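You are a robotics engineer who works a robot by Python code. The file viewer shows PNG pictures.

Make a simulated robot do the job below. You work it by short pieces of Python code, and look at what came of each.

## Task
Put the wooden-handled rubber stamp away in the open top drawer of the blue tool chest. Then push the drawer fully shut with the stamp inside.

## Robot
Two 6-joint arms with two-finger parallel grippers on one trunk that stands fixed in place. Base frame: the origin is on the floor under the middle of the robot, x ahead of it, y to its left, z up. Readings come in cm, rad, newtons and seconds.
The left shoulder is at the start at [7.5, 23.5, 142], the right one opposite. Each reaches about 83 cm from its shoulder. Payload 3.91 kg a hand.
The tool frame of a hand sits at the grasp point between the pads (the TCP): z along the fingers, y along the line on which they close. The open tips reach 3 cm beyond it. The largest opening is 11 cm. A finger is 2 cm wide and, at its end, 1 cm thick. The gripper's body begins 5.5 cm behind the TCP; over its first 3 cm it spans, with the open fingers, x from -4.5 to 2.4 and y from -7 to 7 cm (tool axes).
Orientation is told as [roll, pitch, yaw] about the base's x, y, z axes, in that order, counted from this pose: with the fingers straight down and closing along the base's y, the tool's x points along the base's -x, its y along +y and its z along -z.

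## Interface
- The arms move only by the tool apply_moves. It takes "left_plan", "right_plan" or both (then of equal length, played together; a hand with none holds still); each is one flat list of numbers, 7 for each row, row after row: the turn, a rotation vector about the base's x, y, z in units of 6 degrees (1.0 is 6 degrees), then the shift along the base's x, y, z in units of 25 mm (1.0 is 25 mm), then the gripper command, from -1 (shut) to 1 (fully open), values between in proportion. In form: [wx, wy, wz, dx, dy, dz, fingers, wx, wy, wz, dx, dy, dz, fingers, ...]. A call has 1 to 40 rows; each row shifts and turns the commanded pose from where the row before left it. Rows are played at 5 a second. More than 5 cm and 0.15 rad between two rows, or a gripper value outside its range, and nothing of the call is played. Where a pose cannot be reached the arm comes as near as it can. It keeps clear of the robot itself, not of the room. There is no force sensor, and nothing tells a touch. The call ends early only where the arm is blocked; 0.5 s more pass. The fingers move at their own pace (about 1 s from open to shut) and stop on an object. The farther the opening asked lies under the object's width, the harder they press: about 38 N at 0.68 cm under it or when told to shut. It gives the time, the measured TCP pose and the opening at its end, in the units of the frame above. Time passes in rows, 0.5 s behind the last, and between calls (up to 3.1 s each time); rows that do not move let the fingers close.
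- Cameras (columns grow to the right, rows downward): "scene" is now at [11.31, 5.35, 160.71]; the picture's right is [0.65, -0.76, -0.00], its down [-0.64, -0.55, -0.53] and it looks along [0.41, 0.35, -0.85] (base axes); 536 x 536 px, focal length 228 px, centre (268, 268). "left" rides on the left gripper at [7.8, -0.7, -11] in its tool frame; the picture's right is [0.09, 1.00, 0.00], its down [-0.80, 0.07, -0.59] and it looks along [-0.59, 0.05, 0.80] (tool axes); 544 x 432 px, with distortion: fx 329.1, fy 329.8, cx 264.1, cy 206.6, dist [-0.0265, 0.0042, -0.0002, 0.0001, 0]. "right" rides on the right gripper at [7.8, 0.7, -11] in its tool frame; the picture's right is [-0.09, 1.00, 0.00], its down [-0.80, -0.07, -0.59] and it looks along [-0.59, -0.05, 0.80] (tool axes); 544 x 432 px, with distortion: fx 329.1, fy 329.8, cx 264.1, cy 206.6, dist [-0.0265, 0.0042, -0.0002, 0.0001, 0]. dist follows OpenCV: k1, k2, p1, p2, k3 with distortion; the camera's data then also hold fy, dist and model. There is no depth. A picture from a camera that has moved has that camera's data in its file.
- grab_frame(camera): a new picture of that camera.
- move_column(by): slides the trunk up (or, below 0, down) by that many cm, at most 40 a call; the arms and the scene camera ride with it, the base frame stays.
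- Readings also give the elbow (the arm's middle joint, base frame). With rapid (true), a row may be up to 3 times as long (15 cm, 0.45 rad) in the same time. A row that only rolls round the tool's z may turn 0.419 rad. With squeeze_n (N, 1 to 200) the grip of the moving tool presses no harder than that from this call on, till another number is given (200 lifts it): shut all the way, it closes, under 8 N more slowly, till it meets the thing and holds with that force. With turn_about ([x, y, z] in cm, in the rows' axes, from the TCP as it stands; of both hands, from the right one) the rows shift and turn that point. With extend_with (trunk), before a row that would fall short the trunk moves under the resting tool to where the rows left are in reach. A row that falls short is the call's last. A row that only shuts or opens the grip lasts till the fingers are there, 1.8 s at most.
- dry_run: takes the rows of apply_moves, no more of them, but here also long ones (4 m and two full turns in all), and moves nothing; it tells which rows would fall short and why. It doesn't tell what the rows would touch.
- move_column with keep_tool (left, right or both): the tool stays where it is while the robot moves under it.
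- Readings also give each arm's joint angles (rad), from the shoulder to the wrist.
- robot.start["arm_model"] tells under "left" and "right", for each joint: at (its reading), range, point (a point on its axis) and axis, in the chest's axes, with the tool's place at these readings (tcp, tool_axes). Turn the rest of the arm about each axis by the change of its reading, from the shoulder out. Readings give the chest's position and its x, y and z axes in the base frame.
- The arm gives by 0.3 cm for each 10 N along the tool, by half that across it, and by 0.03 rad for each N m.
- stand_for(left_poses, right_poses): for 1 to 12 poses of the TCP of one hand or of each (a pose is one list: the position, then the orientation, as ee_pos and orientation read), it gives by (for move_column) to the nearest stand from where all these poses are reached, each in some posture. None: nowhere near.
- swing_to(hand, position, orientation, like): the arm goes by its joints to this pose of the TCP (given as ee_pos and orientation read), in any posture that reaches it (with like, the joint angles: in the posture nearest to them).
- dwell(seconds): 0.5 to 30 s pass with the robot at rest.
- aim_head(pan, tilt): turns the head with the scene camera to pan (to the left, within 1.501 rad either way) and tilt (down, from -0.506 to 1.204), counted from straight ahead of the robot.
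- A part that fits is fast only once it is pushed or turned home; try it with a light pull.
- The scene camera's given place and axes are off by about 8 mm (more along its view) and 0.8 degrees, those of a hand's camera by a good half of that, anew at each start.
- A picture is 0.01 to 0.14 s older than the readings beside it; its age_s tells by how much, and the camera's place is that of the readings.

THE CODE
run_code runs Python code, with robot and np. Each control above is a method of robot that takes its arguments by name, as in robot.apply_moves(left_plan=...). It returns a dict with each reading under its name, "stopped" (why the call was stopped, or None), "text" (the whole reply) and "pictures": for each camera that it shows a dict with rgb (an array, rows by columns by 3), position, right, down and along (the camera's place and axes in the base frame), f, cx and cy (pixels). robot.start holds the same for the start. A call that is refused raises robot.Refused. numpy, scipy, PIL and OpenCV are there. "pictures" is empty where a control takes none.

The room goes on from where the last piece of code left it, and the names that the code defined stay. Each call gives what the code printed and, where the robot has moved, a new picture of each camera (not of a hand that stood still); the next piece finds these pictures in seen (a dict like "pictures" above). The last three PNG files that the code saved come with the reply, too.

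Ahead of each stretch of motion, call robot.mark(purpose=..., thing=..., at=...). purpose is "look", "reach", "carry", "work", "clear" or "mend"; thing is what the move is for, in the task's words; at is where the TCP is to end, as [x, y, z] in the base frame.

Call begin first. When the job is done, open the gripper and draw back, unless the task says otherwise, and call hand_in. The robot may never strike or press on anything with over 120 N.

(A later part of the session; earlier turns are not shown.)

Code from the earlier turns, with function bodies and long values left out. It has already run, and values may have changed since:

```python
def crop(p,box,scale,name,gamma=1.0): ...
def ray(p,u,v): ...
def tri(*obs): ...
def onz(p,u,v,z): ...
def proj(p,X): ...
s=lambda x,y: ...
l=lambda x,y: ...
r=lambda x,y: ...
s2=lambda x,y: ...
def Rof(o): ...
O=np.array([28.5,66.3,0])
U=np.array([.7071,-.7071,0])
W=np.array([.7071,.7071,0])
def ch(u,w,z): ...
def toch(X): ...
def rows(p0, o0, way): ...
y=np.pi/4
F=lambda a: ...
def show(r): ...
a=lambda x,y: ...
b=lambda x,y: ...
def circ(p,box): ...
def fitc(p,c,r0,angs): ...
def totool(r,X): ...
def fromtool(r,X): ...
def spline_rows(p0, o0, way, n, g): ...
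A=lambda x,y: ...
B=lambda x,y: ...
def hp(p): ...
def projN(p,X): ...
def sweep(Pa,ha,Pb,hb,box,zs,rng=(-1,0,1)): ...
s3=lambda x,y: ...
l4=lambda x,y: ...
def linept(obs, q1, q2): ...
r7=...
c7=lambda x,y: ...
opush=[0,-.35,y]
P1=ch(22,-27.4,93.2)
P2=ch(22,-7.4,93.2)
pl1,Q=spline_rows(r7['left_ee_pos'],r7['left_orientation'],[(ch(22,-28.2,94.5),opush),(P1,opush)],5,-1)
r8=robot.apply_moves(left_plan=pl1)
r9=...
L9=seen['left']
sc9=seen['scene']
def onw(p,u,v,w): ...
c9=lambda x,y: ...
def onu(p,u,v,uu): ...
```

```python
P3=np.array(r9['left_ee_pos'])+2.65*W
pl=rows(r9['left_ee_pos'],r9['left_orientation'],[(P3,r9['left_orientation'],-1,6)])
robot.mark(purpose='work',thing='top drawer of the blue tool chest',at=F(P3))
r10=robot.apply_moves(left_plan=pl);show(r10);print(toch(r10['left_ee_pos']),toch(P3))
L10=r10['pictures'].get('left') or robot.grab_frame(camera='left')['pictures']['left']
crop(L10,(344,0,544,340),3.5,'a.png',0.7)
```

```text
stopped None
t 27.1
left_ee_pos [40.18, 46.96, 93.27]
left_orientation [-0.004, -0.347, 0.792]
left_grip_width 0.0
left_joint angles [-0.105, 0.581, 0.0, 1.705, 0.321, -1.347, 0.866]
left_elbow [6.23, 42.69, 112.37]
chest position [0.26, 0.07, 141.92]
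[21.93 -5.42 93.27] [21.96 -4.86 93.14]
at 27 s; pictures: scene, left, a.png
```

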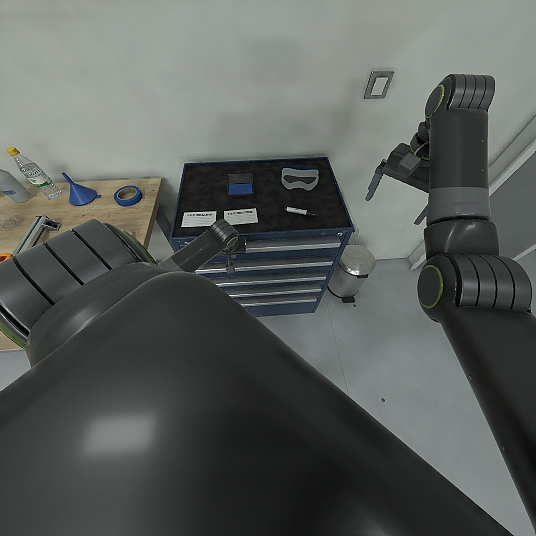

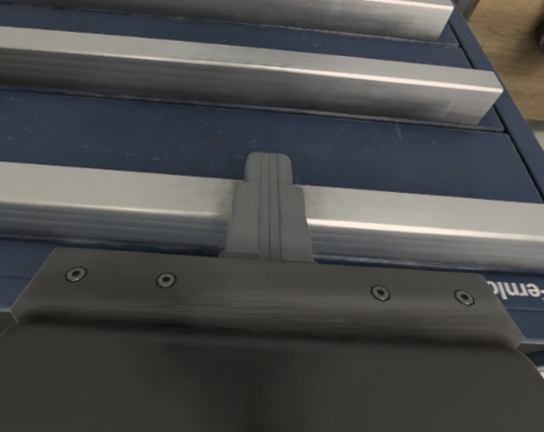

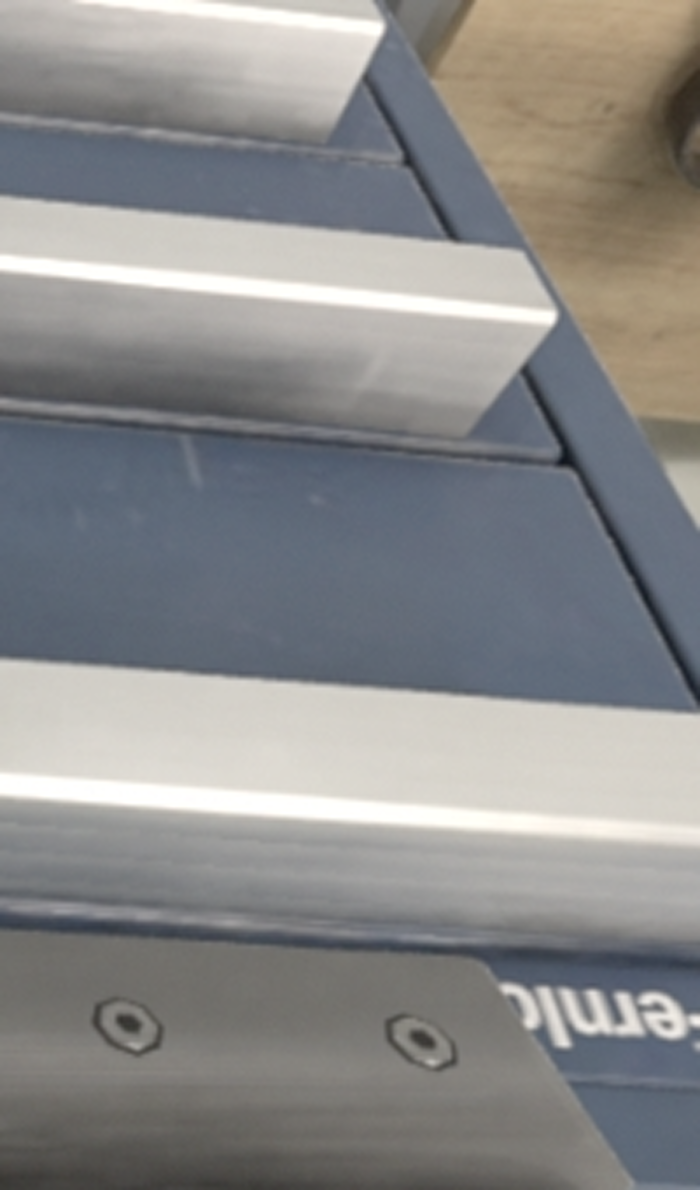

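```python
T=ch(21,-18,103)
pl,Q=spline_rows(r10['left_ee_pos'],r10['left_orientation'],[(ch(22,-9,94),opush),(T,[0,-.3,y])],8,[-1,-1,1])
d=robot.dry_run(left_plan=pl)['text'];print(d)
robot.mark(purpose='clear',thing='top drawer of the blue tool chest',at=F(T))
r11=robot.apply_moves(left_plan=pl);show(r11)
L11=robot.grab_frame(camera='left')['pictures']['left'];sc11=robot.grab_frame(camera='scene')['pictures']['scene']
crop(L11,(272,40,544,300),4,'a.png',0.7)
crop(sc11,(140,130,390,330),4.5,'b.png',0.7)
```

```text
every row is in reach
stopped None
t 29.2
left_ee_pos [30.87, 39.25, 102.88]
left_orientation [0.003, -0.306, 0.777]
left_grip_width 11.0
left_joint angles [-0.304, 0.599, 0.0, 2.3, 0.332, -1.738, 1.045]
left_elbow [-0.41, 42.97, 114.03]
chest position [0.45, 0.4, 141.81]
at 29 s; pictures: scene, left, a.png, b.png
```

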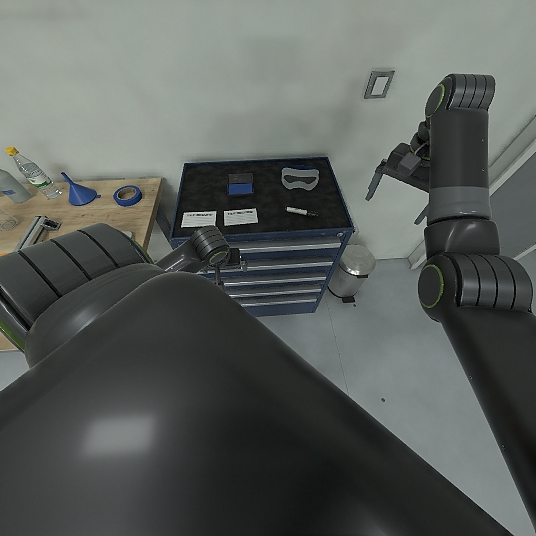

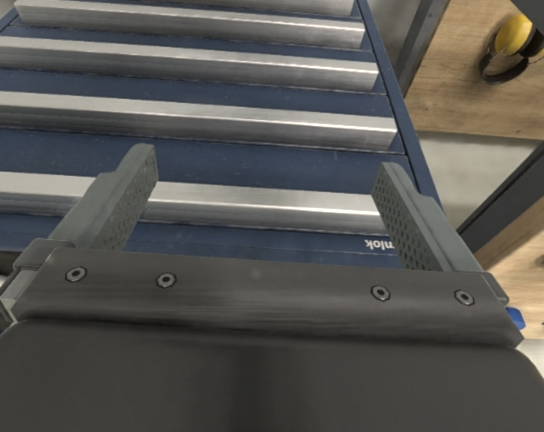

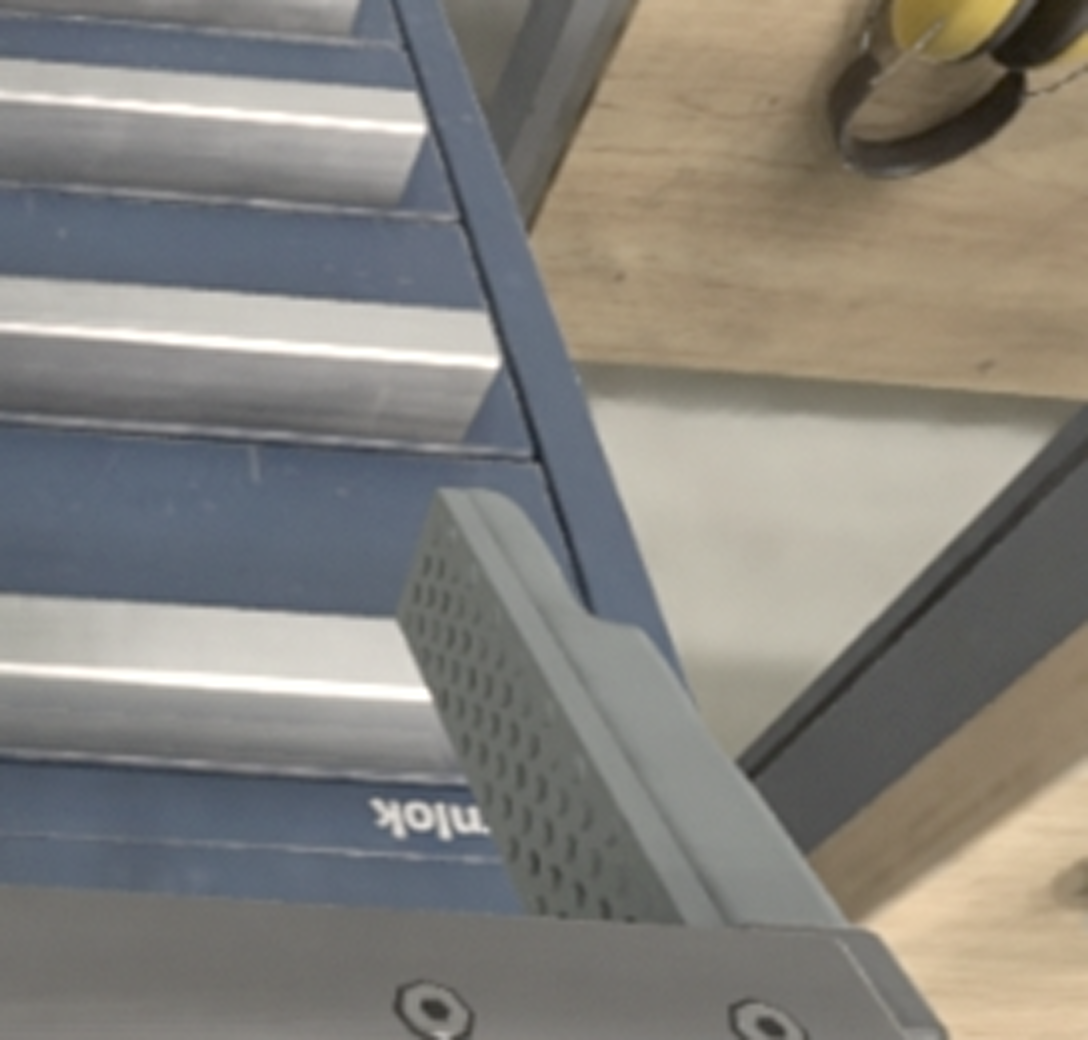

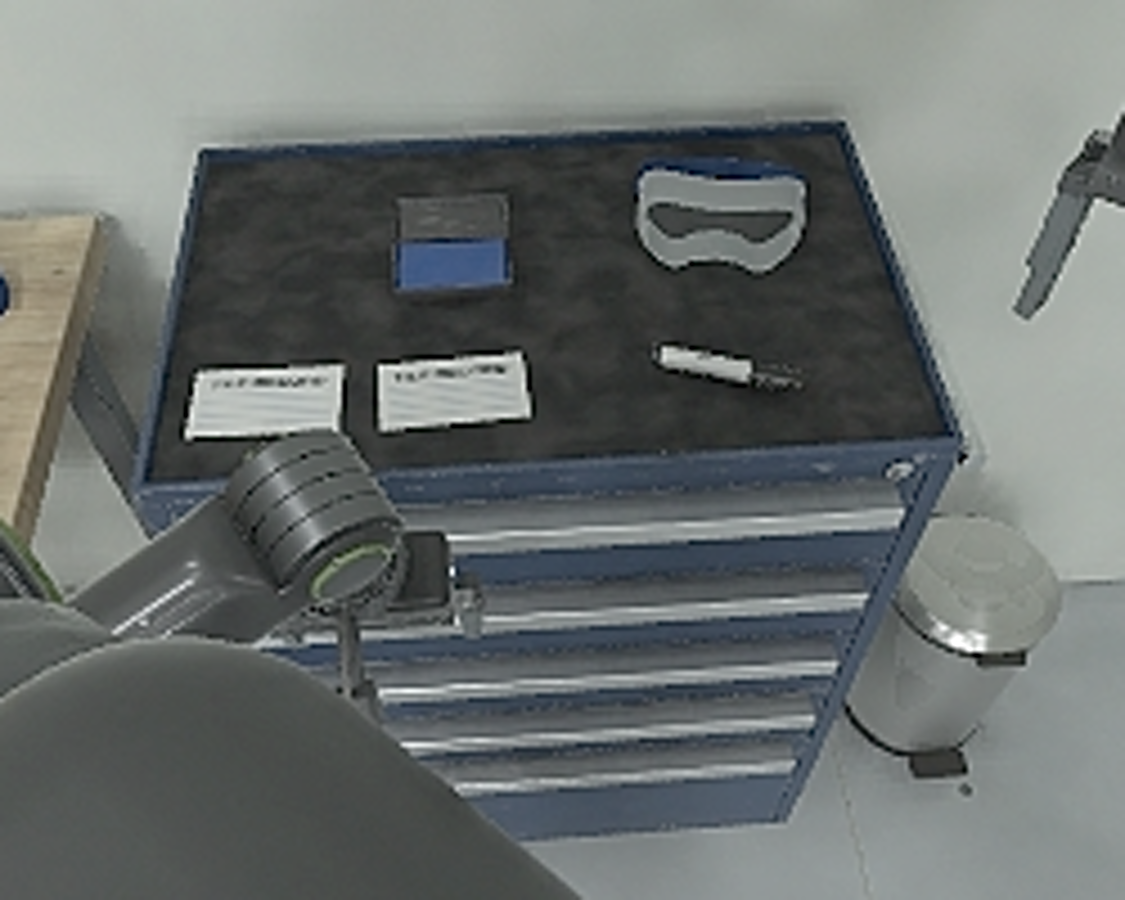

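Request:
hand_in()

```text
Handed in.
```

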